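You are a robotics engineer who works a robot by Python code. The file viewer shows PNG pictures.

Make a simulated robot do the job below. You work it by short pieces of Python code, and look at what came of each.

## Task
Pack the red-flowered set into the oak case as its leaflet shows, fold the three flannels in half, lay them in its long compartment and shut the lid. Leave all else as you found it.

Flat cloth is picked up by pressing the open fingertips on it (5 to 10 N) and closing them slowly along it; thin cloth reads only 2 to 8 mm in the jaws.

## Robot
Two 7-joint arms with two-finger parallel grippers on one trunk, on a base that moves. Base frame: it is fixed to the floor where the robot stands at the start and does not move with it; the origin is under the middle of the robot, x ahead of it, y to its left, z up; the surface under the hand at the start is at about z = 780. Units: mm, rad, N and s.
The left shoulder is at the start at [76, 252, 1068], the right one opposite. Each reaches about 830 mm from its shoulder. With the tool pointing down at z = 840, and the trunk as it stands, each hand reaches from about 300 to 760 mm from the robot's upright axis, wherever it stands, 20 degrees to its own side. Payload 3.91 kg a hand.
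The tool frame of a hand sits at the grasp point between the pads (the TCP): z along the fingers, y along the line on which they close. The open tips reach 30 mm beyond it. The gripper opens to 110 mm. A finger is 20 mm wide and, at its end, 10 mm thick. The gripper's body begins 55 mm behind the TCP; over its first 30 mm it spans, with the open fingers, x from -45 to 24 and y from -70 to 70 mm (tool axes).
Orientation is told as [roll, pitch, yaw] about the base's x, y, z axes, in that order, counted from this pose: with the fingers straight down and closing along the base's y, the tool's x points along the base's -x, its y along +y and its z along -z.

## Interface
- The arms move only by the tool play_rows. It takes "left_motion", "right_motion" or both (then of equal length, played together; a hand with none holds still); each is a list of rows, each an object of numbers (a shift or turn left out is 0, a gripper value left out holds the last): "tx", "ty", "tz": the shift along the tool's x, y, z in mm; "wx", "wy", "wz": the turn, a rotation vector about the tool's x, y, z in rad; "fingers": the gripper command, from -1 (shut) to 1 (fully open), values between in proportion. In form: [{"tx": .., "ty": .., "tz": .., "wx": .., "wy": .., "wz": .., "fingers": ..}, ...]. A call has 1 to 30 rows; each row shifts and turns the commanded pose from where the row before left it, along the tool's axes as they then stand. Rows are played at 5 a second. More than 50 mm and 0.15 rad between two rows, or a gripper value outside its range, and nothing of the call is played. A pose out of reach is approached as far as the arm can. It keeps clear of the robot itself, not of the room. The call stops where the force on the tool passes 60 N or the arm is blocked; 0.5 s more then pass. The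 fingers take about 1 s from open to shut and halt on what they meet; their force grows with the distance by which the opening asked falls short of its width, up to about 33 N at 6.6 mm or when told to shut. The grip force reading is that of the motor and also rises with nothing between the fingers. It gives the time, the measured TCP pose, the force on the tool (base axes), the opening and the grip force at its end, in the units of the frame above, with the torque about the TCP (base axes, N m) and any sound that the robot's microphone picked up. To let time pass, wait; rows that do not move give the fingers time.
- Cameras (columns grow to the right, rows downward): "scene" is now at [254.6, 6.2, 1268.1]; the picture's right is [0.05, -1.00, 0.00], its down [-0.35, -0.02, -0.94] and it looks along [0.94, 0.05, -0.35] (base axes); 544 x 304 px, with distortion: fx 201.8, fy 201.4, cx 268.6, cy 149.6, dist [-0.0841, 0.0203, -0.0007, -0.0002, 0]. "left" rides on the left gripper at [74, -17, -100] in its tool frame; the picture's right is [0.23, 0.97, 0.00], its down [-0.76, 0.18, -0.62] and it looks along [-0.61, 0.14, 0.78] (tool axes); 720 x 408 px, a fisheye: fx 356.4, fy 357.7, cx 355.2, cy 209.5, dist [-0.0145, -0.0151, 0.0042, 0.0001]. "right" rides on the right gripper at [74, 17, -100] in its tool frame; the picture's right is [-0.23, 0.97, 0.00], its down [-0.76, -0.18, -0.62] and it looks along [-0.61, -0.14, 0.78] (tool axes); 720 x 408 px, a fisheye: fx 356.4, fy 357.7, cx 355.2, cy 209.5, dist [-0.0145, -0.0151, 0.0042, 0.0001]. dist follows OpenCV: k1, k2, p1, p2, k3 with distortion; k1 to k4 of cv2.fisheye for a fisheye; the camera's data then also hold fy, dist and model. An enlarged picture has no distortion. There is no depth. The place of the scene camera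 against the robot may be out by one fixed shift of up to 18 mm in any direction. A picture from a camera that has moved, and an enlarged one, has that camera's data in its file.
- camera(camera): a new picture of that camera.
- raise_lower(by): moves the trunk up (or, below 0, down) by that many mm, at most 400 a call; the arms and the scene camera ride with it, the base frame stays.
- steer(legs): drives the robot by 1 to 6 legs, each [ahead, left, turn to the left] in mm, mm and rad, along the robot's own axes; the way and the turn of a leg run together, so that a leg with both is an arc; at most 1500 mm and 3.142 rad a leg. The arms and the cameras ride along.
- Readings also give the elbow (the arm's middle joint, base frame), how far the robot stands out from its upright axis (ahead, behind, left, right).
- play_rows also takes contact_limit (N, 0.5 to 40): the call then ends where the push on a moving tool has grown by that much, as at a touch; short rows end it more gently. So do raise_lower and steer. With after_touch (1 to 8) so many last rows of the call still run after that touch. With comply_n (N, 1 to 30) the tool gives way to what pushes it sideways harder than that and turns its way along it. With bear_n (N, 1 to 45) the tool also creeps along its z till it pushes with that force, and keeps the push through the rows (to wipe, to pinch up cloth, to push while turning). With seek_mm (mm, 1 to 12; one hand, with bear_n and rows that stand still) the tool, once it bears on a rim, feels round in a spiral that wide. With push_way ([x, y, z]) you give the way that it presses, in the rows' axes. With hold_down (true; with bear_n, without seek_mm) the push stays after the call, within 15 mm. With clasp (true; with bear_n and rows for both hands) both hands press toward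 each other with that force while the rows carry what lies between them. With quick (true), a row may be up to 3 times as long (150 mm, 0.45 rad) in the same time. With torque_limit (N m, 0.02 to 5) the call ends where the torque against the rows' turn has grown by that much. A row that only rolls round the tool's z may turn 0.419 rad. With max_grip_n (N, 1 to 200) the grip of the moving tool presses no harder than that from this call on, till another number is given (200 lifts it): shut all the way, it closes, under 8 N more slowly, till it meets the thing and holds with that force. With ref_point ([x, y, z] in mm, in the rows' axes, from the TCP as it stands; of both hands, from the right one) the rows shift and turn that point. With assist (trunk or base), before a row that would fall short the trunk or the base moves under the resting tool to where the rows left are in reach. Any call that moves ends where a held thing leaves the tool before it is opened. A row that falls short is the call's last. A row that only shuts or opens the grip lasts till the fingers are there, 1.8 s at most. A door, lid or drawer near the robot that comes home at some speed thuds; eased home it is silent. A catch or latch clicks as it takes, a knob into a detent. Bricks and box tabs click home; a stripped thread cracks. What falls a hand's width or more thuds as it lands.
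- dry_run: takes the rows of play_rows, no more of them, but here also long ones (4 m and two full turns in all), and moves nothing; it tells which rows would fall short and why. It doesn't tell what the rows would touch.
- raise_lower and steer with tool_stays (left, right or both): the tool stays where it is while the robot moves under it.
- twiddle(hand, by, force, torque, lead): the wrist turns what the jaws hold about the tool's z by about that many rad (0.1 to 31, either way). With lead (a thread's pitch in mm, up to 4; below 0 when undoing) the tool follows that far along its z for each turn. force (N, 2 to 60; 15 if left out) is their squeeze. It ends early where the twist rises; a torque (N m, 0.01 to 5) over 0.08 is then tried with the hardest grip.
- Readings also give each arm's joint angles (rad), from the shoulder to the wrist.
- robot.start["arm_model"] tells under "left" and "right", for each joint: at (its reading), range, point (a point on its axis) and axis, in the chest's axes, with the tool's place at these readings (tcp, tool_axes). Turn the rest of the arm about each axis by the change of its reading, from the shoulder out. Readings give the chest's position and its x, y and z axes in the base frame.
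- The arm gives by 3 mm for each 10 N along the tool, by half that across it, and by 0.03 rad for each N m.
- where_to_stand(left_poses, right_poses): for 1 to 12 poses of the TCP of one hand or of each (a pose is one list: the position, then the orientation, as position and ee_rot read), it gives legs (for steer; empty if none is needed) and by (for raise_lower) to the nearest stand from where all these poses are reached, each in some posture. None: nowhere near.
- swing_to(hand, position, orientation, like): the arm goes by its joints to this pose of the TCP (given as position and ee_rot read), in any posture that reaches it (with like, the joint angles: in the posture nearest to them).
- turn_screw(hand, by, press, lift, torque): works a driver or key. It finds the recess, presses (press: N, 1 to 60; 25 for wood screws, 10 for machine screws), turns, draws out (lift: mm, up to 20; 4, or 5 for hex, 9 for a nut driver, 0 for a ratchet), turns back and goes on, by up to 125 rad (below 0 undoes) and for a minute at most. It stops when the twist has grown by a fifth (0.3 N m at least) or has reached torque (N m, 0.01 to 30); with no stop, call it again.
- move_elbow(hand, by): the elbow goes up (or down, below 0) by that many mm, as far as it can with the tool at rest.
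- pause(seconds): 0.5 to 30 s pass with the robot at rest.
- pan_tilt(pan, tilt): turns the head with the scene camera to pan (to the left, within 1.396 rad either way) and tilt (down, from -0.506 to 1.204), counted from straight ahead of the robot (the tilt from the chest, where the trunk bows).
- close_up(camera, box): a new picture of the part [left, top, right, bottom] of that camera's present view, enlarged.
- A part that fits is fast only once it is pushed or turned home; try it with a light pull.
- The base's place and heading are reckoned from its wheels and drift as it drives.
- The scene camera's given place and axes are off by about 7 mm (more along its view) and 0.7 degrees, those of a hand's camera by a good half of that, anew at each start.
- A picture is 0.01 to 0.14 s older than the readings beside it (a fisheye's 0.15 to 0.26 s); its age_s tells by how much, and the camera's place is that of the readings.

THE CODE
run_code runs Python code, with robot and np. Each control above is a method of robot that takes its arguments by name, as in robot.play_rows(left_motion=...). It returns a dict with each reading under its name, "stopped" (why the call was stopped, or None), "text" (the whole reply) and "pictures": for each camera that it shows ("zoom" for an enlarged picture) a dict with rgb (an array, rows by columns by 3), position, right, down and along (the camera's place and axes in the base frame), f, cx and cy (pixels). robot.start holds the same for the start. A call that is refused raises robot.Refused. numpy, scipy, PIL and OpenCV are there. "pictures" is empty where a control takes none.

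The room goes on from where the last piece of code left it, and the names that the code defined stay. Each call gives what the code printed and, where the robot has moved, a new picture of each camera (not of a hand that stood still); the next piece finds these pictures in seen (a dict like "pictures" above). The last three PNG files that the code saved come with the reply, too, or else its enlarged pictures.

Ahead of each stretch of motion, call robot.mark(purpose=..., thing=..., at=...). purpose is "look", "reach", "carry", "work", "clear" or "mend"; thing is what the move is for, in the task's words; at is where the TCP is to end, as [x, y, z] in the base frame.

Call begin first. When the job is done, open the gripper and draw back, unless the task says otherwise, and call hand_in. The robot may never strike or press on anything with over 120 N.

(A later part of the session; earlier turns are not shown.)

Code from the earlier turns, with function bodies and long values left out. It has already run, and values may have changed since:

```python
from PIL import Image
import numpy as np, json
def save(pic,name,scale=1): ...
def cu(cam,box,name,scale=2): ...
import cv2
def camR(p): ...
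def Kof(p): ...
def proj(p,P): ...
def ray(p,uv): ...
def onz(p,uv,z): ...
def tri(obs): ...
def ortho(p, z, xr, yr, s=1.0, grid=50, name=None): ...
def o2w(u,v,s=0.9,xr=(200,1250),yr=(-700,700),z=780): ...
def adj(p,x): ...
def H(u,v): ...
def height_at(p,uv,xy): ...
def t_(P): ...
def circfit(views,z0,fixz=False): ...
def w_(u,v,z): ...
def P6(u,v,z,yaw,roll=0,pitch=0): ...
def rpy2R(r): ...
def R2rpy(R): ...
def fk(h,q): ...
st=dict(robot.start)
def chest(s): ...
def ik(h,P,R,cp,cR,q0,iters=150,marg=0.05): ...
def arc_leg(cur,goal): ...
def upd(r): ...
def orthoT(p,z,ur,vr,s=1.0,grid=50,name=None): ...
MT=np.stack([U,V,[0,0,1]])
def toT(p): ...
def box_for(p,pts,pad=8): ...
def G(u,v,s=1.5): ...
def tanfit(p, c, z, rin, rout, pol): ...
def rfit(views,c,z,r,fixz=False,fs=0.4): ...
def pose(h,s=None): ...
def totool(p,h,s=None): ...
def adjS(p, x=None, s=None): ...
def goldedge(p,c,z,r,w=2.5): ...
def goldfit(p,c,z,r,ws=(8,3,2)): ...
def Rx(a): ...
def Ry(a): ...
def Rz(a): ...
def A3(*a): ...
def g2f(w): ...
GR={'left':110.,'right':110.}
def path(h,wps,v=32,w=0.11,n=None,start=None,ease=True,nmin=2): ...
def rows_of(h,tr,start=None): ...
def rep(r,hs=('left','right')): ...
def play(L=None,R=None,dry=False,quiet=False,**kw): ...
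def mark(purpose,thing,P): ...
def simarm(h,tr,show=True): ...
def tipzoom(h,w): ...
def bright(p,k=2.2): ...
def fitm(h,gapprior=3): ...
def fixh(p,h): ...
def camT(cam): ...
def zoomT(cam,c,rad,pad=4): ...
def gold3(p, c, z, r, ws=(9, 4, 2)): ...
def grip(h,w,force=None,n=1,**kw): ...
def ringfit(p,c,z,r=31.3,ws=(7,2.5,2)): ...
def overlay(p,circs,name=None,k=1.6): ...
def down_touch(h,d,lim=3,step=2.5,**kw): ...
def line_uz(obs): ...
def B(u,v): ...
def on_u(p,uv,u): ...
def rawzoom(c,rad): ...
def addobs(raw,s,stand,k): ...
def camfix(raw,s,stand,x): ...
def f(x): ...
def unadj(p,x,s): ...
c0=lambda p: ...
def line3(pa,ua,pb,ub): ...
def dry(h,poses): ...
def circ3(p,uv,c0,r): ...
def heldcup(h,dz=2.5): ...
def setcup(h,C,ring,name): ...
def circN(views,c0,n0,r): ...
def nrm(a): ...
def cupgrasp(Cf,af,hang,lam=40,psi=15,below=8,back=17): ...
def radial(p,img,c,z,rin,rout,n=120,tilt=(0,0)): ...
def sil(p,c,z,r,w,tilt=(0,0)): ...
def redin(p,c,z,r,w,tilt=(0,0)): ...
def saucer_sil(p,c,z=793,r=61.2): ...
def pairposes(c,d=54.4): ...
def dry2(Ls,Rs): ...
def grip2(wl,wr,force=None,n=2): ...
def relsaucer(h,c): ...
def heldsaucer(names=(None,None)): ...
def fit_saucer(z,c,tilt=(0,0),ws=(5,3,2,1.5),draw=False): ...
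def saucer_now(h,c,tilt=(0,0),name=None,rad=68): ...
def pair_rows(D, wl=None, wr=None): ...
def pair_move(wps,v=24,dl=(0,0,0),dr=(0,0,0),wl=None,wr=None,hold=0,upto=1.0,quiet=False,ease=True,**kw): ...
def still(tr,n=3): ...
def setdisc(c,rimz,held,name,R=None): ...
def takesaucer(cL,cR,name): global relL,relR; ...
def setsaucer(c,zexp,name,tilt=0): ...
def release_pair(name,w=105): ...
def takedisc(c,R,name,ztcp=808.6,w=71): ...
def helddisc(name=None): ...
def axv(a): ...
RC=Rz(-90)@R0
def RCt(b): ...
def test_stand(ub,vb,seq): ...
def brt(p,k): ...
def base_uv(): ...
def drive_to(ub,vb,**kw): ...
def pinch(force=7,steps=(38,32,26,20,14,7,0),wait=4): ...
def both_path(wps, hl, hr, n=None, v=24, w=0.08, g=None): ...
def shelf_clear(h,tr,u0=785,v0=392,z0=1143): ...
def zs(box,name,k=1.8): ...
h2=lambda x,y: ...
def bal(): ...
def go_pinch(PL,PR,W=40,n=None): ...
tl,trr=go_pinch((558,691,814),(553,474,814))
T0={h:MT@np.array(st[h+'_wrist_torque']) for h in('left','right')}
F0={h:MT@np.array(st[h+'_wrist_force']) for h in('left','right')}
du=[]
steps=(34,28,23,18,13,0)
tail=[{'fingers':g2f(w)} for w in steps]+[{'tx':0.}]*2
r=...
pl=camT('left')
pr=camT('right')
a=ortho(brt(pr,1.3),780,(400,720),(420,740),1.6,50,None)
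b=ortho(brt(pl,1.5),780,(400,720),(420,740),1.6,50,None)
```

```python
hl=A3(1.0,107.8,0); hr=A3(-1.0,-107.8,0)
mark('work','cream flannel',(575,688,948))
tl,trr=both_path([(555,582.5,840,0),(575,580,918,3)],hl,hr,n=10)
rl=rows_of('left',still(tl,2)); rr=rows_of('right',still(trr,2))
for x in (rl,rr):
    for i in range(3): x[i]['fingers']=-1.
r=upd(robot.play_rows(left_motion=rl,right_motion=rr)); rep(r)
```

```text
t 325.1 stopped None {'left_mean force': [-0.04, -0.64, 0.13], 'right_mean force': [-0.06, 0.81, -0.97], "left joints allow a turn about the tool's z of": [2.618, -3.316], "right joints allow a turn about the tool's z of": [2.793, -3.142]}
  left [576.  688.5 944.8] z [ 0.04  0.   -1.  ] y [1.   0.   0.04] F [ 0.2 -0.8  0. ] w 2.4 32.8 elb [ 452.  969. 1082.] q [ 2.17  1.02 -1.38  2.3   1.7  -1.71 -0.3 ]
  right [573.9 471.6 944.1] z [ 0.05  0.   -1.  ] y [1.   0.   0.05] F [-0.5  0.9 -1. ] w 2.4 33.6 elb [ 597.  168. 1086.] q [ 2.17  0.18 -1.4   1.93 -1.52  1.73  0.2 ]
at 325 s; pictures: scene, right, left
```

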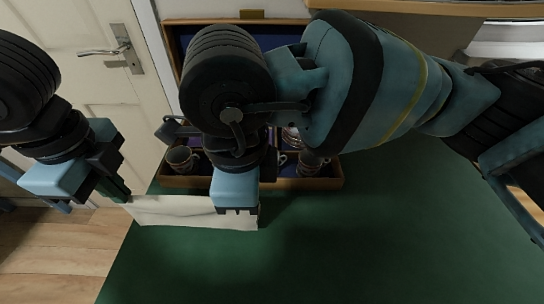

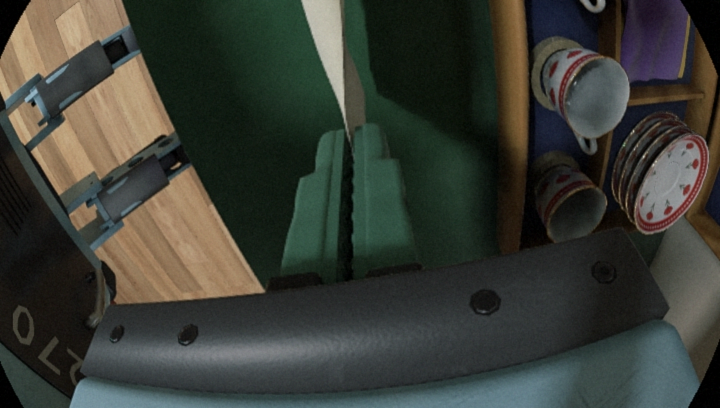

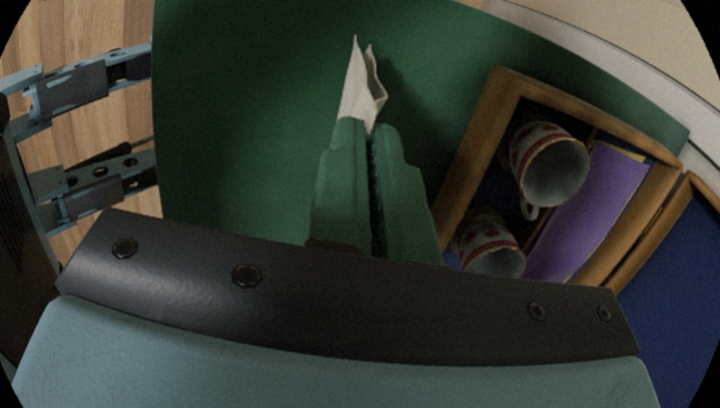

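```python
VC=557
carry=[(630,575,960,18),(715,566,976,36),(800,559,972,45),(880,VC,950,45),(920,VC,925,45)]
tl,trr=both_path(carry,hl,hr,v=30,w=0.1); print(len(tl)); shelf_clear('right',trr)
r=play(L=tl,R=trr,dry=True)
if 'every row' in r['text']:
    mark('carry','cream flannel',(899,665,946))
    r=play(L=still(tl,2),R=still(trr,2))
    z1=zs([160,70,330,165],'z1.png',1.6)
```

```text
17
right shelf clearance (27, 80, array([ 720.,  382., 1082.]), array([898., 449., 946.])) max err 0.3 q4 range 1.21 1.93
DRY 17 every row is in reach
t 330.2 stopped None {'left_mean force': [-1.23, -1.23, 0.24], 'right_mean force': [-0.33, 0.56, -0.46], "left joints allow a turn about the tool's z of": [2.618, -4.712], "right joints allow a turn about the tool's z of": [3.665, -2.793]}
  left [899.5 664.3 946.5] z [ 0.71 -0.   -0.71] y [0.71 0.   0.71] F [-0.6 -1.6  0.3] w 2.4 33.4 elb [ 539.  875. 1056.] q [ 2.07  0.63 -1.45  1.5   0.9  -1.15 -0.61]
  right [897.6 449.9 946.5] z [ 0.71 -0.   -0.7 ] y [0.7  0.   0.71] F [-0.5  0.6 -0.4] w 2.4 33.2 elb [ 596.  190. 1094.] q [ 2.21  0.12 -1.67  1.21 -2.21  1.21 -0.3 ]
at 331 s; pictures: scene, right, left, z1.png
```

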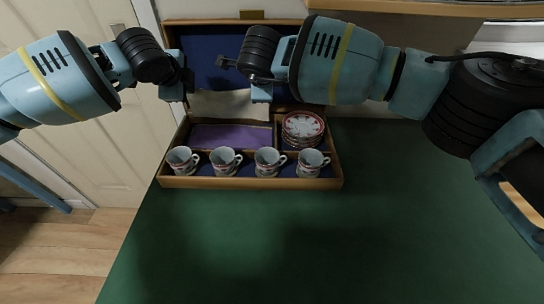

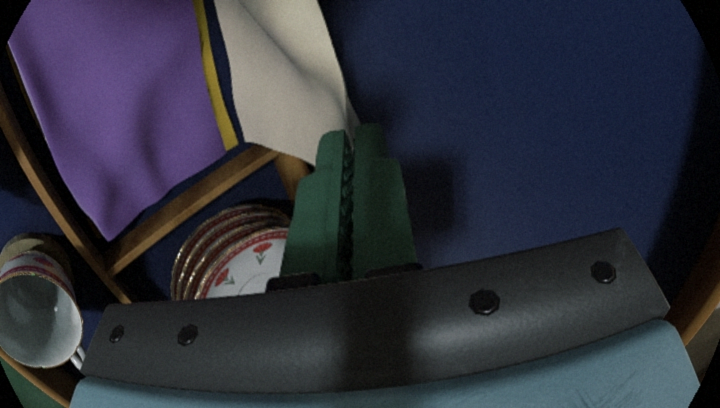

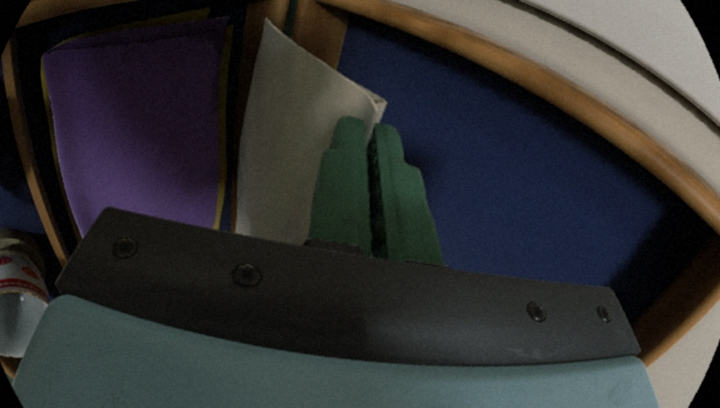

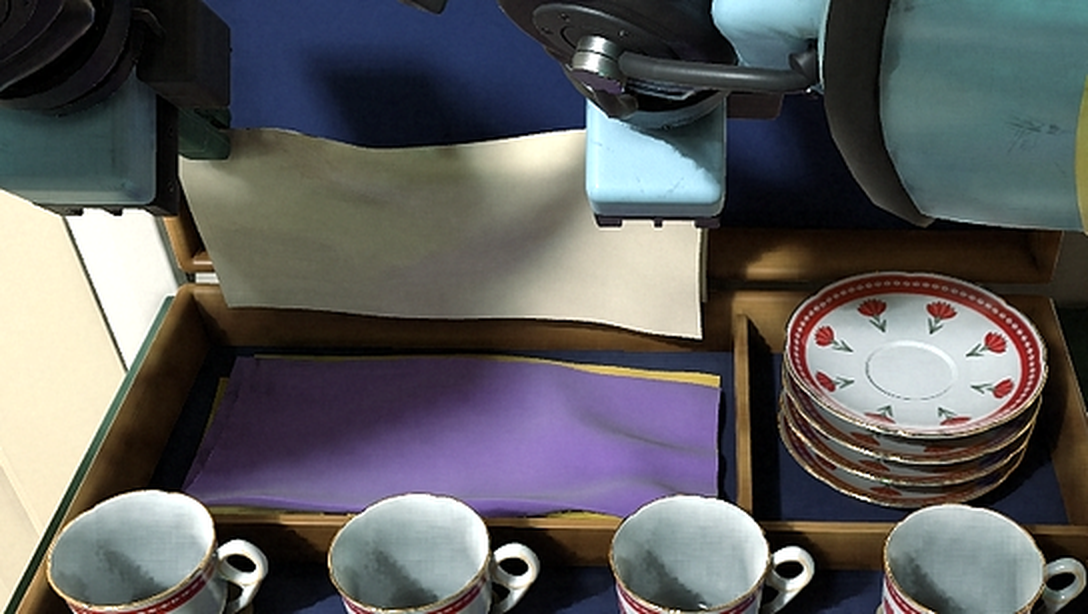

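```python
zr=fixh(toT(robot.close_up(camera='right',box=[20,20,290,290])['pictures']['zoom']),'right'); save(brt(zr,2.0),'zr.png')
z3=zs([232,116,284,152],'z3.png',2.2)
pr=camT('right'); pl=camT('left')
a=ortho(brt(zr,2.2),794,(790,950),(410,560),5,20,'o.png')
print('left near corner',tri([(z1,h2(227,306)),(pl,np.array([[266,19.]]))]))
print('right near corner',tri([(z1,h2(701,338)),(pr,np.array([[245,141.]]))]))
```

```text
left near corner (array([942.54, 688.53, 812.07]), array([0.3, 0.3]))
right near corner (array([917.09, 436.55, 817.67]), array([4., 4.]))
at 336 s; pictures: zr.png, z3.png, o.png
```

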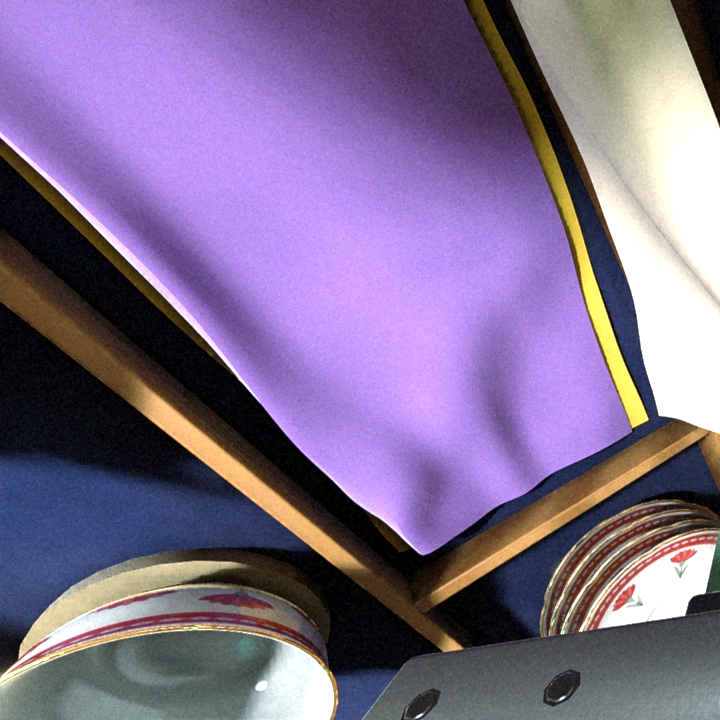

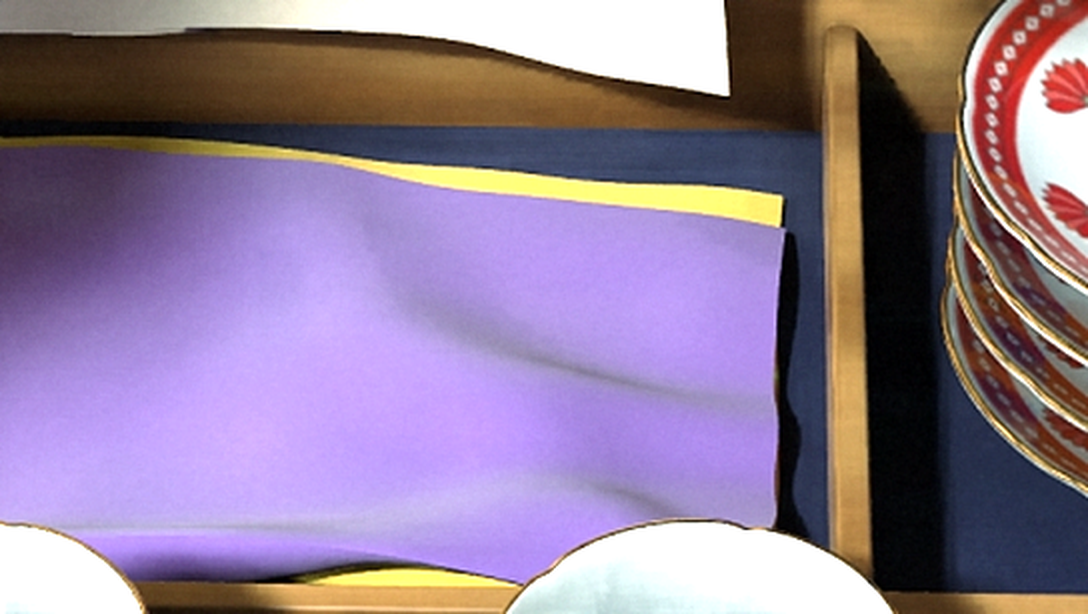

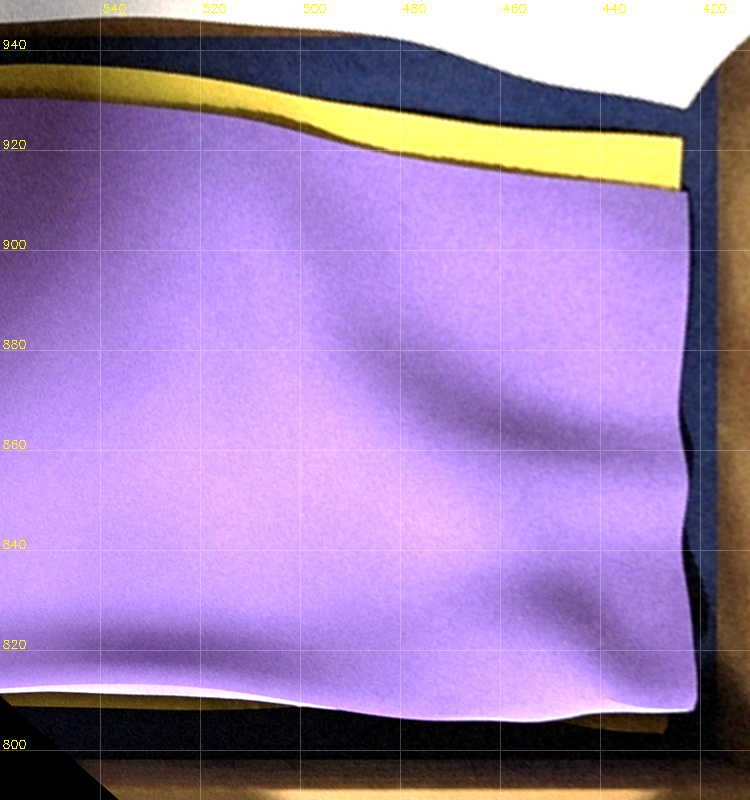

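```python
zl=fixh(toT(robot.close_up(camera='left',box=[10,0,140,130])['pictures']['zoom']),'left'); save(brt(zl,4.5),'zl.png'); zl_330=zl; zr_330=zr; pl_330=pl; pr_330=pr
park=[(860,557,938,42),(780,557,938,32),(700,557,915,20),(640,557,860,10),(590,557,812,4),(556,557,787,0)]
tl,trr=both_path(park,hl,hr,v=22,w=0.08); print(len(tl)); shelf_clear('right',trr); shelf_clear('left',tl)
r=play(L=tl,R=trr,dry=True)
back=[(600,557,900,5),(700,557,925,20),(790,557,915,32),(850,557,868,32),(890,557,828,28),(916,557,802,25)]
a,b=both_path(park[:3]+back,hl,hr,n=30); r=play(L=a,R=b,dry=True); shelf_clear('right',b)
```

```text
23
right shelf clearance (27, 80, array([ 717.,  382., 1085.]), array([893., 450., 948.])) max err 0.2 q4 range 1.23 2.02
left shelf clearance (236, 0, array([ 754.,  665., 1086.]), array([887., 664., 951.])) max err 0.2 q4 range 1.52 2.33
DRY 23 every row is in reach
DRY 30 every row is in reach
right shelf clearance (27, 80, array([ 717.,  382., 1085.]), array([893., 450., 948.])) max err 0.3 q4 range 0.75 1.96
at 341 s; pictures: scene, zl.png
```

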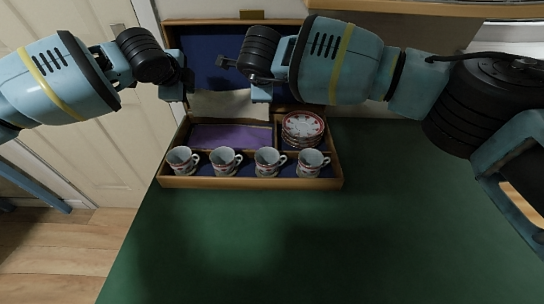

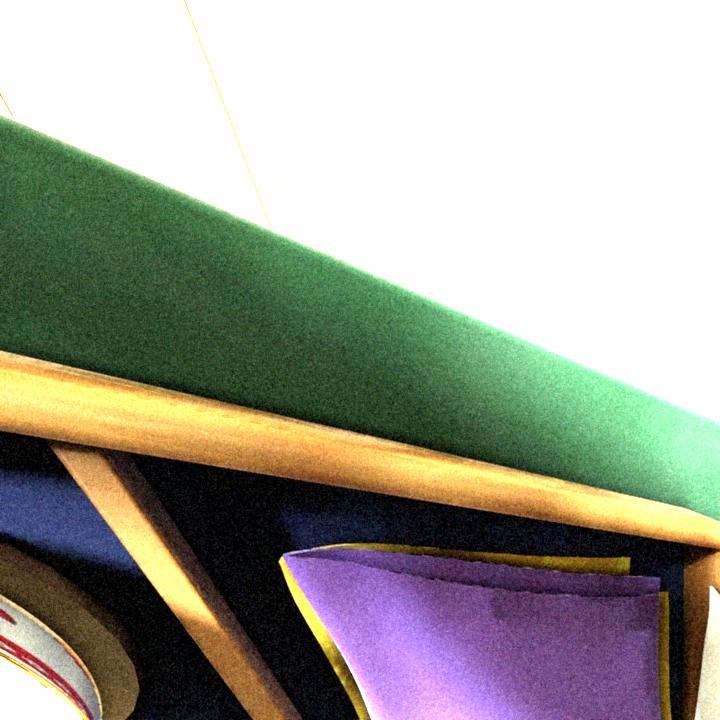

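```python
from scipy import ndimage as ndi
def stackzoom(cam,box,n=4):
    zz=[robot.close_up(camera=cam,box=box)['pictures']['zoom'] for _ in range(n)]
    z=dict(zz[0]); z['rgb']=np.mean([np.asarray(q['rgb'],float) for q in zz],0); print('noise',np.std(np.asarray(zz[0]['rgb'],float)-np.asarray(zz[1]['rgb'],float)))
    z=toT(z); return adjS(z) if cam=='scene' else fixh(z,cam)
def orthof(p,z,ur,vr,s):
    xs=np.arange(ur[1],ur[0],-1/s); ys=np.arange(vr[1],vr[0],-1/s); Y,X=np.meshgrid(ys,xs)
    uv=proj(p,np.stack([X,Y,np.full_like(X,z)],-1)).astype('float32')
    return cv2.remap(np.asarray(p['rgb'],'float32'),uv[...,0],uv[...,1],cv2.INTER_LINEAR)
zr=stackzoom('right',[0,0,290,270],2); zsn=stackzoom('scene',[186,110,280,160],2)
outs=[]
for p in (zr,zsn):
    im=orthof(p,795,(790,945),(415,700),3.5); m=(im[...,2]>im[...,1]*1.25)&(im[...,0]>im[...,1]*1.1)&(im[...,2]>15)
    m=ndi.binary_erosion(ndi.binary_closing(m,iterations=2),iterations=3)
    L=np.log(im.sum(2)+5); f=lambda s: ndi.gaussian_filter(L*m,s)/np.maximum(ndi.gaussian_filter(m*1.,s),1e-3)
    d=(f(4)-f(40))*m; outs.append(np.clip(128+d*700,0,255))
im=np.vstack(outs).astype('uint8'); im=cv2.cvtColor(im,cv2.COLOR_GRAY2RGB)
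for k in range(2):
    for v in range(420,700,40): cv2.putText(im,str(v),(int((700-v)*3.5),12+k*outs[0].shape[0]),0,0.4,(255,255,0),1)
    for u in range(800,945,20): cv2.putText(im,str(u),(0,int((945-u)*3.5)+k*outs[0].shape[0]),0,0.4,(255,255,0),1)
Image.fromarray(im).save('o.png')
```

```text
noise 5.996443270050467
noise 3.5383057076334534
at 346 s; pictures: o.png
```

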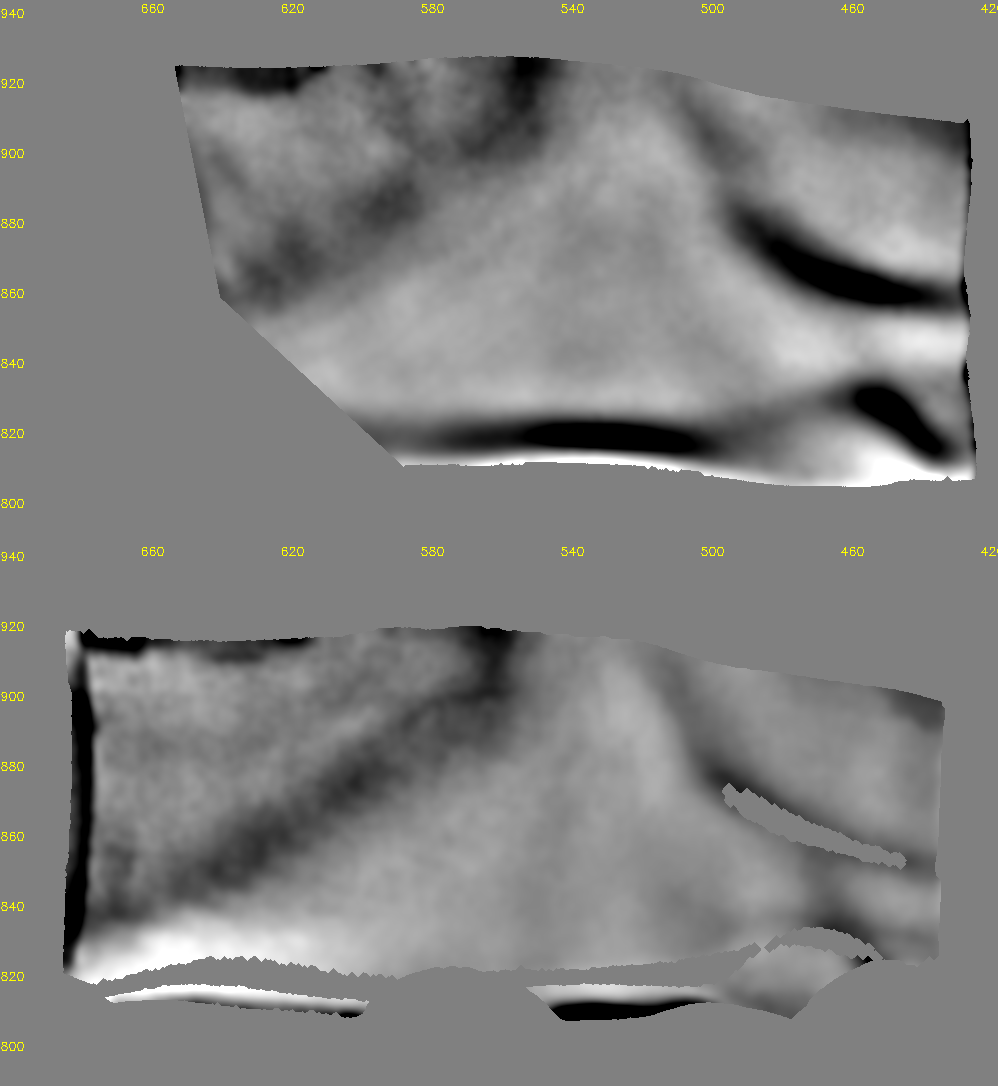

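```python
mark('mend','cream flannel',(556,665,817))
r=play(L=still(tl,2),R=still(trr,2),contact_limit=None) if False else play(L=still(tl,2),R=still(trr,2))
pl=camT('left'); pr=camT('right')
z1=zs([150,140,330,240],'z1.png',1.4)
```

```text
t 351.2 stopped None {'left_mean force': [0.08, -0.55, 0.16], 'right_mean force': [-0.5, 0.68, -0.31], "left joints allow a turn about the tool's z of": [2.793, -3.316], "right joints allow a turn about the tool's z of": [2.793, -3.142]}
  left [557.1 664.8 816.8] z [ 0. -0. -1.] y [ 1. -0.  0.] F [ 0.4 -0.5  0.5] w 2.4 33.3 elb [ 462.  957. 1024.] q [ 1.92  0.97 -1.56  2.33  1.37 -1.54 -0.22]
  right [554.2 448.2 818.7] z [-0. -0. -1.] y [ 1.  0. -0.] F [-1.1  0.4 -0.3] w 2.4 32.8 elb [ 591.  142. 1021.] q [ 1.99  0.26 -1.63  2.02 -1.73  1.55  0.21]
at 351 s; pictures: scene, right, left, z1.png
```

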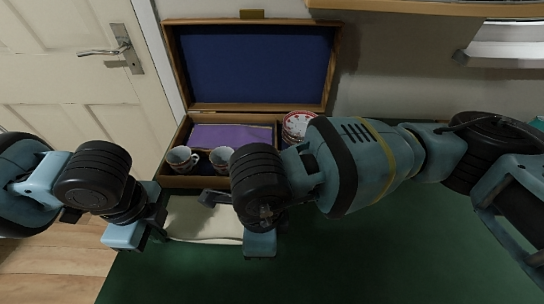

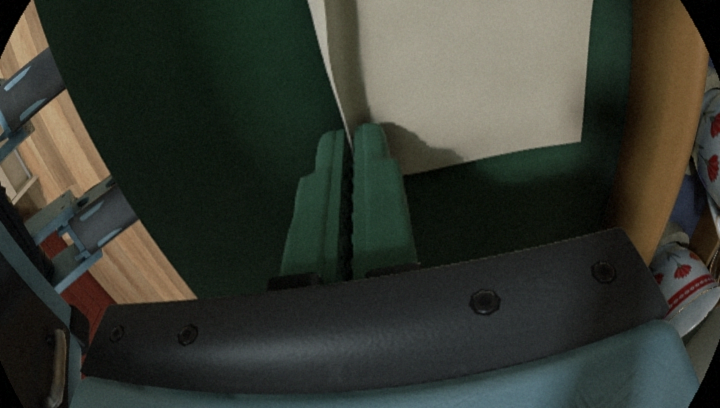

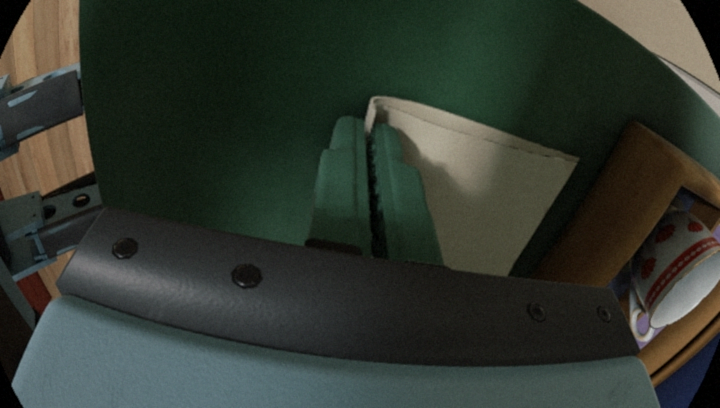

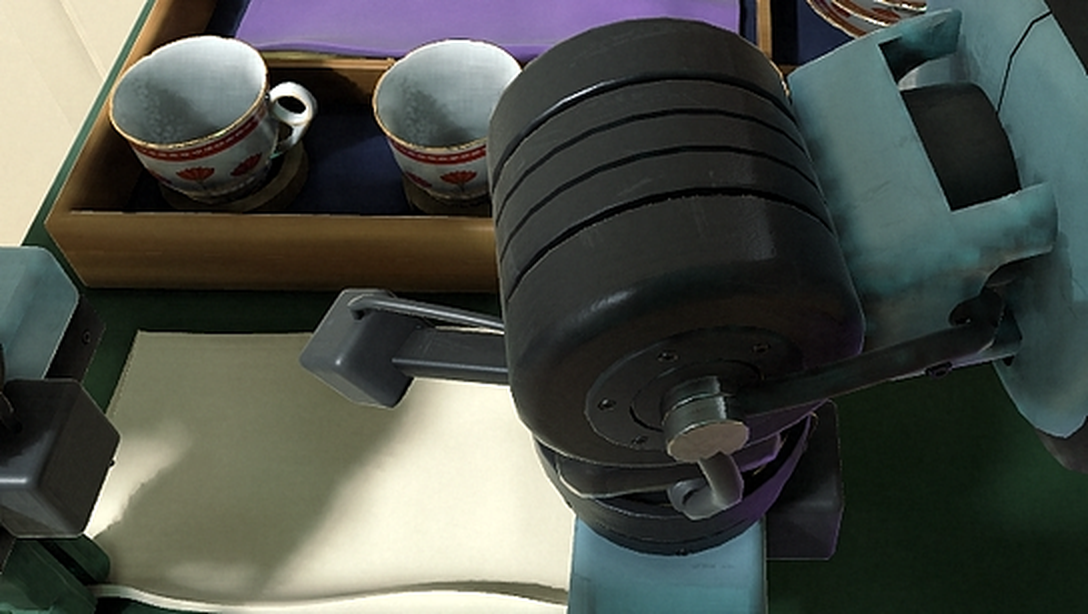

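```python
mark('mend','purple flannel',(816,660,843))
r=grip2(12,12,n=1)
Pl,_=pose('left'); Pr,_=pose('right')
def to_comp(P0,v1):
    return [(A3(P0[0],P0[1],845),RC,12),(A3(620,P0[1],890),RCt(6),16),(A3(740,v1,903),RCt(12),22),(A3(806,v1,890),RCt(10),24),(A3(816,v1,862),RCt(2),24),(A3(817,v1,843),RC,24)]
tl=path('left',to_comp(Pl,661),v=28); trr=path('right',to_comp(Pr,447),n=len(tl)); print(len(tl)); shelf_clear('right',trr)
r=play(L=tl,R=trr,dry=True)
if 'every row' in r['text']:
    r=play(L=still(tl,3),R=still(trr,3))
    zl=stackzoom('left',[290,60,470,200],3); save(brt(zl,5),'zl.png')
    zr=stackzoom('right',[260,40,450,210],3); save(brt(zr,2.5),'zr.png')
    z1=zs([150,170,310,260],'z1.png',1.3)
```

```text
t 351.8 stopped None {'left_mean force': [0.14, -0.44, 0.22], 'right_mean force': [-0.58, 0.69, -0.36], "left joints allow a turn about the tool's z of": [2.793, -3.316], "right joints allow a turn about the tool's z of": [2.793, -3.142]}
  left [557.1 664.6 816.7] z [ 0. -0. -1.] y [ 1. -0.  0.] F [ 0.1 -0.4  0.1] w 12.0 0.1 elb [ 462.  957. 1024.] q [ 1.92  0.97 -1.56  2.33  1.37 -1.54 -0.22]
  right [554.2 448.2 818.7] z [-0. -0. -1.] y [ 1.  0. -0.] F [-0.9  0.3 -0.4] w 12.0 0.0 elb [ 591.  142. 1021.] q [ 1.99  0.26 -1.63  2.02 -1.73  1.55  0.21]
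16
right shelf clearance (25, 80, array([ 738.,  384., 1070.]), array([811., 447., 883.])) max err 0.1 q4 range 0.84 2.04
DRY 16 every row is in reach
t 355.7 stopped None {'left_mean force': [0.0, -0.22, -0.04], 'right_mean force': [-0.12, 0.73, -0.33], "left joints allow a turn about the tool's z of": [2.094, -3.84], "right joints allow a turn about the tool's z of": [3.665, -2.269]}
  left [817.  661.4 842.4] z [ 0.    0.01 -1.  ] y [ 1.   -0.01  0.  ] F [ 0.1 -0.4  0.1] w 23.2 0.1 elb [ 560.  832. 1036.] q [ 2.01  0.49 -1.48  1.2   1.45 -1.57 -0.89]
  right [816.7 447.6 842. ] z [ 0.  0. -1.] y [1. 0. 0.] F [-0.5  0.3 -0.3] w 23.2 0.0 elb [ 594.  233. 1044.] q [ 2.05 -0.01 -1.54  0.84 -1.65  1.54 -0.71]
noise 6.370897173920435
noise 3.4476943317876283
at 356 s; pictures: scene, right, left, zl.png, zr.png, z1.png
```

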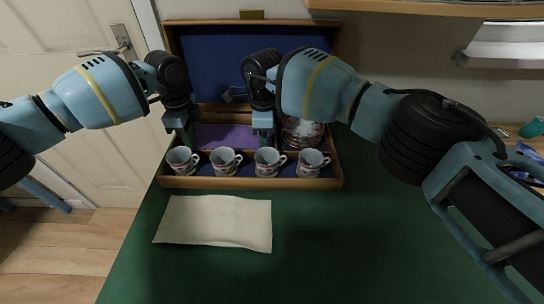

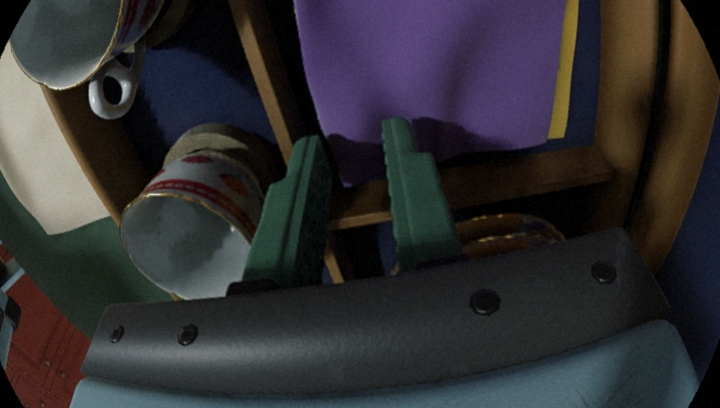

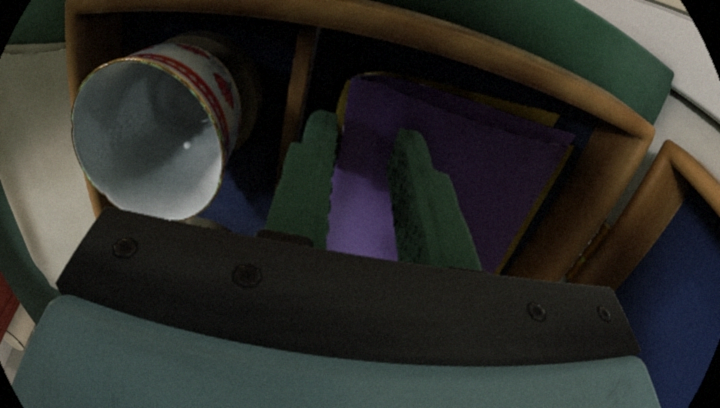

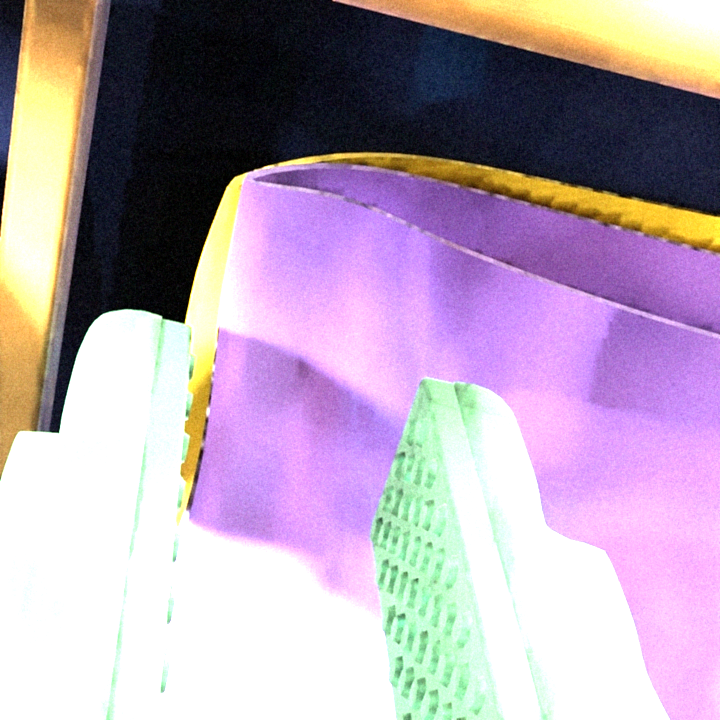

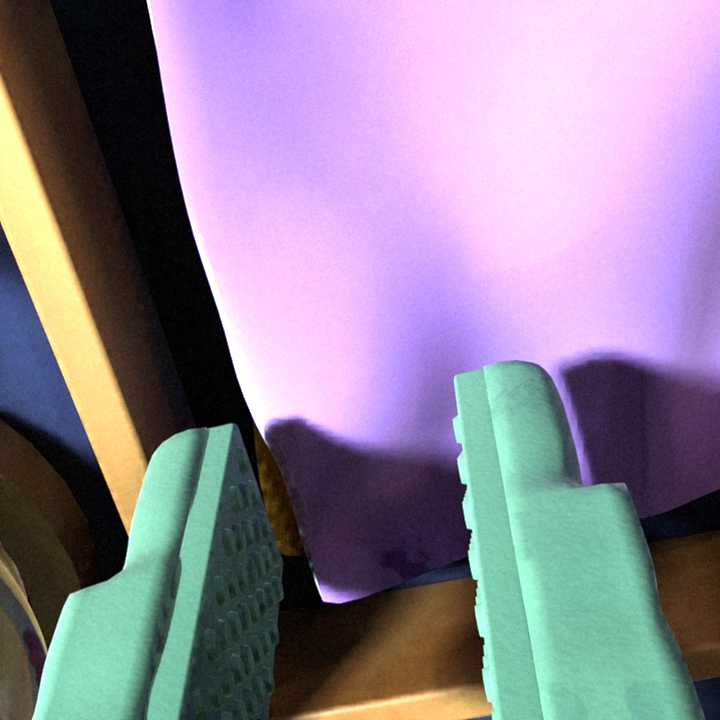

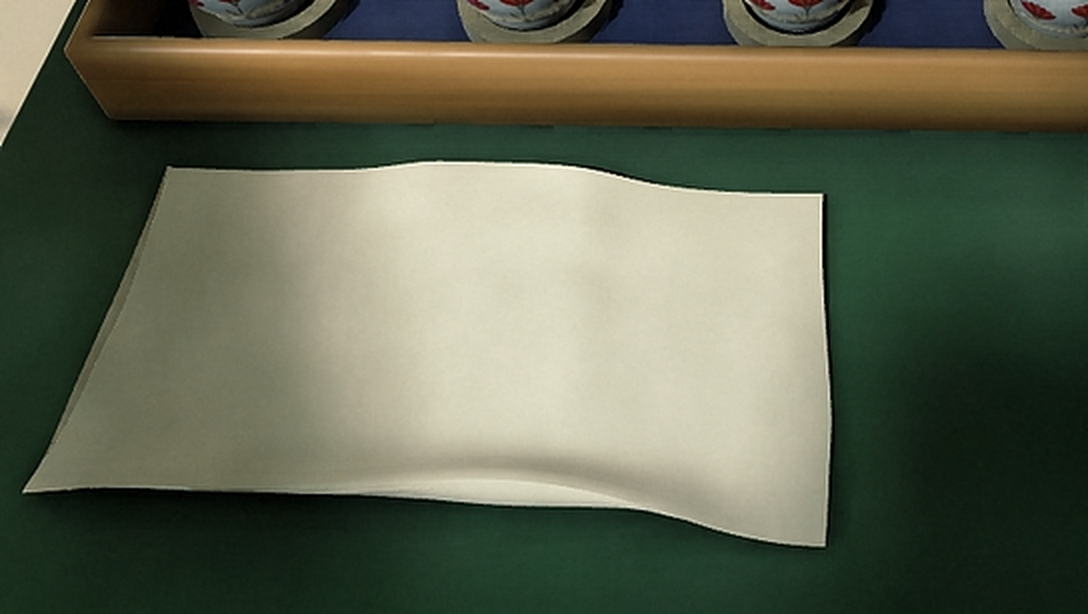

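```python
a_=lambda x,y: np.array([[x,y]],float)
print('L fold end',tri([(zl,a_(245,177)),(zl_330,a_(284,555))]))
print('L upper corner',tri([(camT('left'),a_(571,143)),(zl_330,a_(660,593))]))
print('L yellow corner',tri([(camT('left'),a_(559,114)),(zl_330,a_(629,558))]))
print('R fold end',tri([(zr,a_(325,603)),(zr_330,a_(421,554))]))
print('R yellow fold end',tri([(zr,a_(283,555)),(zr_330,a_(400,551))]))
pr=camT('right'); pl=camT('left')
print('R purple corner',tri([(pr,a_(549,139)),(zr_330,a_(632,429))]),'yellow',tri([(pr,a_(565,137)),(zr_330,a_(648,420))]))
for z in (795,800,805):
    print(z,'L fold line',onz(zl,np.array([[245,177],[222,300],[205,450],[192,510.]]),z).round(1).tolist())
    print(z,'R fold line',onz(zr,np.array([[325,603],[290,490],[262,432],[215,310],[175,160.]]),z).round(1).tolist())
print('yellow L',onz(zl,np.array([[232,182],[205,250],[188,320.]]),791).round(1).tolist(),'R',onz(zr,np.array([[283,555],[256,430.]]),791).round(1).tolist())
print('tips L',onz(zl,np.array([[190,322],[422,378.]]),812.4).round(1).tolist(),'R',onz(zr,np.array([[235,424],[455,375.]]),812).round(1).tolist())
print('divider L',onz(zl,np.array([[95,100],[62,330.]]),819).round(1).tolist(),'R',onz(zr,np.array([[20,100],[120,380.]]),819).round(1).tolist())
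print(zl['position'],zr['position'])
```

```text
L fold end (array([808.75, 681.41, 791.14]), array([0.7, 0.7]))
L upper corner (array([930.  , 678.5 , 786.32]), array([0.5, 0.5]))
L yellow corner (array([917.16, 690.79, 781.54]), array([0.2, 0.2]))
R fold end (array([808.56, 426.73, 805.17]), array([1.2, 1.2]))
R yellow fold end (array([802.2 , 426.67, 791.39]), array([1.2, 1.2]))
R purple corner (array([915.76, 418.39, 781.66]), array([0.2, 0.2])) yellow (array([926.09, 418.33, 781.87]), array([0.3, 0.3]))
795 L fold line [[808.1, 682.0, 795.0], [808.6, 668.1, 795.0], [810.5, 648.9, 795.0], [810.6, 640.2, 795.0]]
795 R fold line [[805.4, 420.0, 795.0], [805.3, 438.5, 795.0], [804.1, 447.4, 795.0], [803.0, 464.0, 795.0], [803.8, 481.2, 795.0]]
800 L fold line [[807.8, 683.5, 800.0], [808.2, 670.1, 800.0], [810.1, 651.6, 800.0], [810.1, 643.2, 800.0]]
800 R fold line [[806.4, 423.3, 800.0], [806.3, 441.2, 800.0], [805.0, 449.8, 800.0], [804.0, 465.8, 800.0], [804.8, 482.4, 800.0]]
805 L fold line [[807.5, 685.0, 805.0], [807.9, 672.1, 805.0], [809.7, 654.3, 805.0], [809.7, 646.2, 805.0]]
805 R fold line [[807.3, 426.7, 805.0], [807.2, 443.9, 805.0], [806.0, 452.2, 805.0], [805.1, 467.6, 805.0], [805.8, 483.6, 805.0]]
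yellow L [[807.1, 679.9, 791.0], [805.7, 671.8, 791.0], [805.4, 663.2, 791.0]] R [[800.9, 426.6, 791.0], [802.6, 446.0, 791.0]]
tips L [[804.7, 672.0, 812.4], [829.4, 671.4, 812.4]] R [[804.8, 457.1, 812.0], [829.6, 457.3, 812.0]]
divider L [[792.6, 692.7, 819.0], [792.6, 671.3, 819.0]] R [[796.8, 494.7, 819.0], [796.3, 467.7, 819.0]]
[798.97 724.97 937.52] [831.87 513.56 934.6 ]
at 356 s; pictures: none, as the robot has not moved
```

```python
def onv(p,uv,v):
    D=ray(p,np.array(uv,float)); t=(v-p['position'][1])/D[:,1]; return p['position']+D*t[:,None]
Pr,_=pose('right'); Pl,_=pose('left')
print((onv(zr,[[235,424],[205,428],[160,455],[122,578],[70,595],[36,719],[455,375],[520,361],[555,385],[582,485],[626,484],[690,700]],Pr[1]+10)-Pr).round(1))
print((onv(zl,[[190,322],[130,311],[85,335],[60,432],[15,433]],Pl[1]+10)-Pl).round(1))
print(onv(pr,[[268,185],[245,282],[437,155],[462,252]],Pr[1]+10)-Pr)
# divider: top back edge and foot, from two right-hand views
print('foot L',onz(zl,np.array([[152,60],[130,250.]]),787).round(1).tolist())
print('foot R',onz(zr,np.array([[60,60],[150,330.]]),787).round(1).tolist())
for z in (815,819,823):
    print(z,'now',onz(zr,np.array([[20,100],[120,380.]]),z).round(1).tolist(),'330',onz(zr_330,np.array([[100,352],[300,520.]]),z).round(1).tolist())
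```

```text
[[-11.7  10.  -28.9]
 [-15.2  10.  -29.5]
 [-19.9  10.  -25.2]
 [-20.4  10.   -1.4]
 [-25.3  10.   -0.2]
 [-24.7  10.   17.8]
 [ 12.9  10.  -29.3]
 [ 19.9  10.  -29.3]
 [ 22.7  10.  -21.9]
 [ 22.5  10.   -1.6]
 [ 26.1  10.   -0.3]
 [ 25.4  10.   29.1]]
[[-12.2  10.  -31.6]
 [-18.4  10.  -31.1]
 [-22.2  10.  -23.3]
 [-22.3  10.   -3.4]
 [-25.8  10.   -1.7]]
[[-26.54  10.    -0.67]
 [-24.49  10.    40.18]
 [ 27.51  10.     1.38]
 [ 25.52  10.    41.32]]
foot L [[796.2, 689.3, 787.0], [797.3, 668.4, 787.0]]
foot R [[793.1, 492.3, 787.0], [792.5, 460.5, 787.0]]
815 now [[795.6, 494.1, 815.0], [795.1, 466.1, 815.0]] 330 [[796.2, 516.7, 815.0], [795.4, 460.6, 815.0]]
819 now [[796.8, 494.7, 819.0], [796.3, 467.7, 819.0]] 330 [[797.1, 516.7, 819.0], [796.3, 461.7, 819.0]]
823 now [[798.1, 495.4, 823.0], [797.5, 469.3, 823.0]] 330 [[798.0, 516.6, 823.0], [797.3, 462.8, 823.0]]
at 356 s; pictures: none, as the robot has not moved
```

```python
F0={h:MT@np.array(st[h+'_wrist_force']) for h in('left','right')}; T0={h:MT@np.array(st[h+'_wrist_torque']) for h in('left','right')}
mark('mend','purple flannel',(819,661,824))
tl=path('left',[(A3(818.5,661,838),RCt(-4),23.2),(A3(818.7,661,829),RCt(-4),23.2)],n=4); trr=path('right',[(A3(817.5,447.5,838),RCt(-4),23.2),(A3(817.7,447.5,829),RCt(-4),23.2)],n=4)
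GR['left']=GR['right']=23.2
r=play(L=still(tl,2),R=still(trr,2))
if max(abs(st[h+'_wrist_force'][2]) for h in('left','right'))<2:
    r=upd(robot.play_rows(left_motion=[{'tx':0.}]*6,right_motion=[{'tx':0.}]*6,bear_n=2.5)); rep(r)
bal()
zl=stackzoom('left',[290,60,470,200],3); save(brt(zl,4),'zl.png')
zr=stackzoom('right',[260,40,450,210],3); save(brt(zr,2.2),'zr.png')
```

```text
t 357.0 stopped None {'left_mean force': [0.13, -0.36, -0.03], 'right_mean force': [-0.29, 1.07, -0.49], "left joints allow a turn about the tool's z of": [1.92, -3.84], "right joints allow a turn about the tool's z of": [3.84, -2.094]}
  left [818.9 661.4 829. ] z [-0.07 -0.   -1.  ] y [ 1.    0.   -0.07] F [ 0.1 -0.4 -0.1] w 23.2 0.1 elb [ 566.  818. 1029.] q [ 1.99  0.44 -1.47  1.09  1.48 -1.6  -0.94]
  right [817.3 448.2 829.1] z [-0.07 -0.   -1.  ] y [ 1.    0.   -0.07] F [-0.8  0.7 -0.4] w 23.2 0.0 elb [ 590.  256. 1037.] q [ 2.03 -0.08 -1.53  0.68 -1.62  1.57 -0.8 ]
t 358.5 stopped None {'left_mean force': [0.23, -0.24, 0.92], 'right_mean force': [-0.45, 0.73, -0.08], "left joints allow a turn about the tool's z of": [1.92, -4.014], "right joints allow a turn about the tool's z of": [3.84, -2.094]}
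  left [818.3 661.2 825.3] z [-0.07 -0.   -1.  ] y [ 1.    0.   -0.07] F [0.1 0.2 4. ] w 23.2 0.1 elb [ 566.  818. 1027.] q [ 1.98  0.44 -1.47  1.09  1.48 -1.6  -0.94]
  right [817.5 447.9 823.3] z [-0.07 -0.   -1.  ] y [ 1.    0.   -0.07] F [-0.5  0.2  1.1] w 23.2 0.1 elb [ 590.  256. 1034.] q [ 2.02 -0.08 -1.54  0.67 -1.62  1.56 -0.8 ]
left F [0.1 0.6 3.9] T [ 0.01 -0.08 -0.01] centre of push du 20.3
right F [-0.  -0.1  1.4] T [ 0.01 -0.05  0.  ] centre of push du 36.5
noise 3.501913527309998
noise 3.9329103865695574
at 359 s; pictures: scene, right, left, zl.png, zr.png
```

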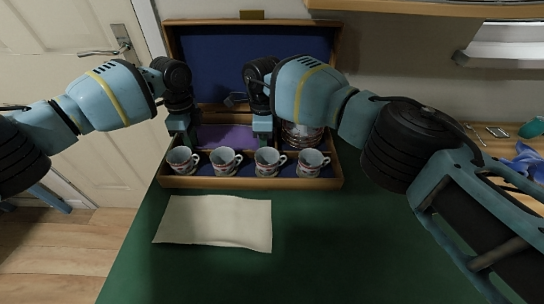

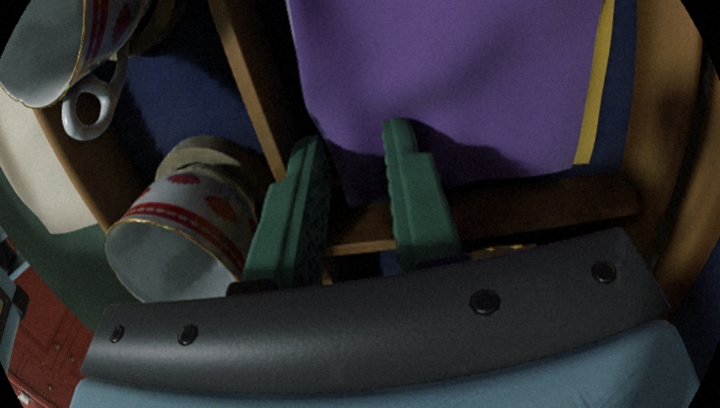

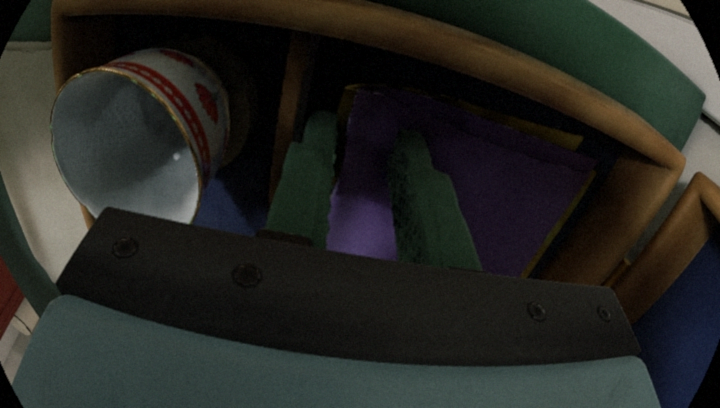

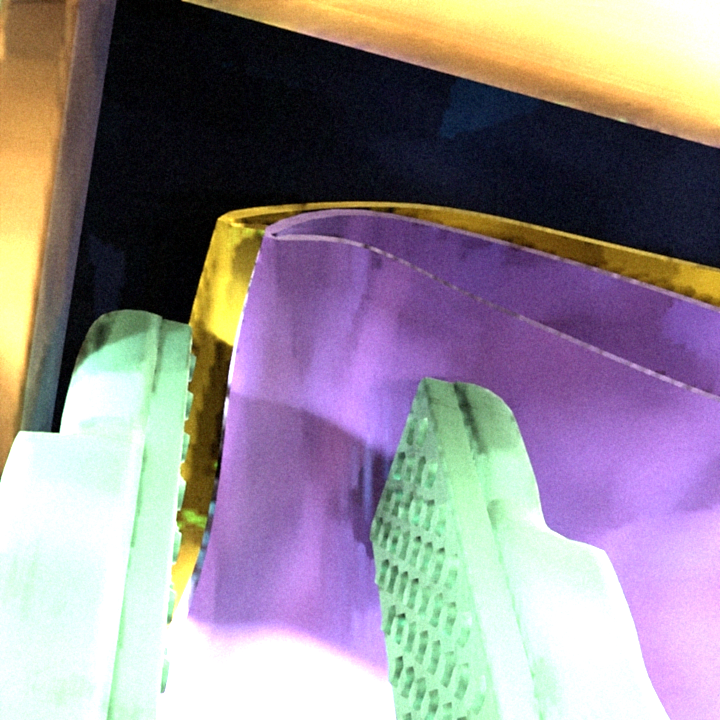

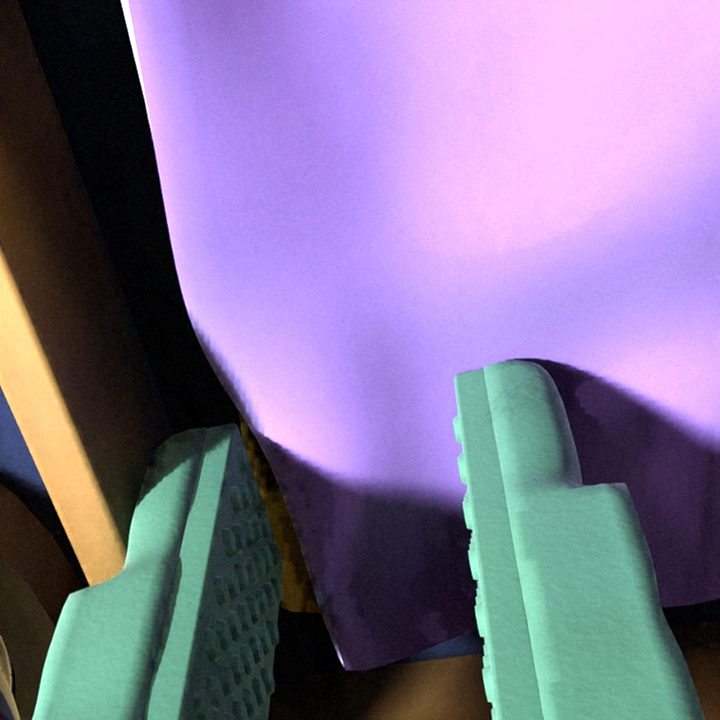

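```python
def sweep(ws,w0,lift=(0,0)):
    out=[]
    for k in range(2):
        rows=[]; last=w0
        for i,w in enumerate(ws):
            rows+=[{'ty':(last-max(w,4))/2,'tz':-lift[k] if i==0 else 0.,'fingers':g2f(w)},{'tx':0.}]; last=max(w,4)
        out.append(rows+[{'tx':0.}])
    r=upd(robot.play_rows(left_motion=out[0],right_motion=out[1])); GR['left']=GR['right']=ws[-1]; rep(r); return r
r=sweep((18.5,14),23.2,lift=(1.2,0.3))
zl=stackzoom('left',[290,60,470,200],3); save(brt(zl,4),'zl.png')
zr=stackzoom('right',[260,40,450,210],3); save(brt(zr,2.2),'zr.png')
```

```text
t 360.1 stopped None {'left_mean force': [-0.32, -0.07, 1.78], 'right_mean force': [-1.15, 0.83, 1.58], "left joints allow a turn about the tool's z of": [1.92, -4.014], "right joints allow a turn about the tool's z of": [3.84, -2.094]}
  left [822.3 661.1 825.7] z [-0.07 -0.   -1.  ] y [ 1.    0.   -0.07] F [ 0.5 -0.1  0.8] w 12.0 0.1 elb [ 567.  812. 1027.] q [ 1.98  0.43 -1.47  1.05  1.48 -1.6  -0.96]
  right [821.7 447.9 823.2] z [-0.08 -0.   -1.  ] y [ 1.    0.   -0.08] F [-1.4  0.2  1.5] w 12.8 1.0 elb [ 588.  266. 1034.] q [ 2.02 -0.11 -1.54  0.6  -1.62  1.57 -0.84]
noise 3.114822848844974
noise 3.326480593166049
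at 360 s; pictures: scene, right, left, zl.png, zr.png
```

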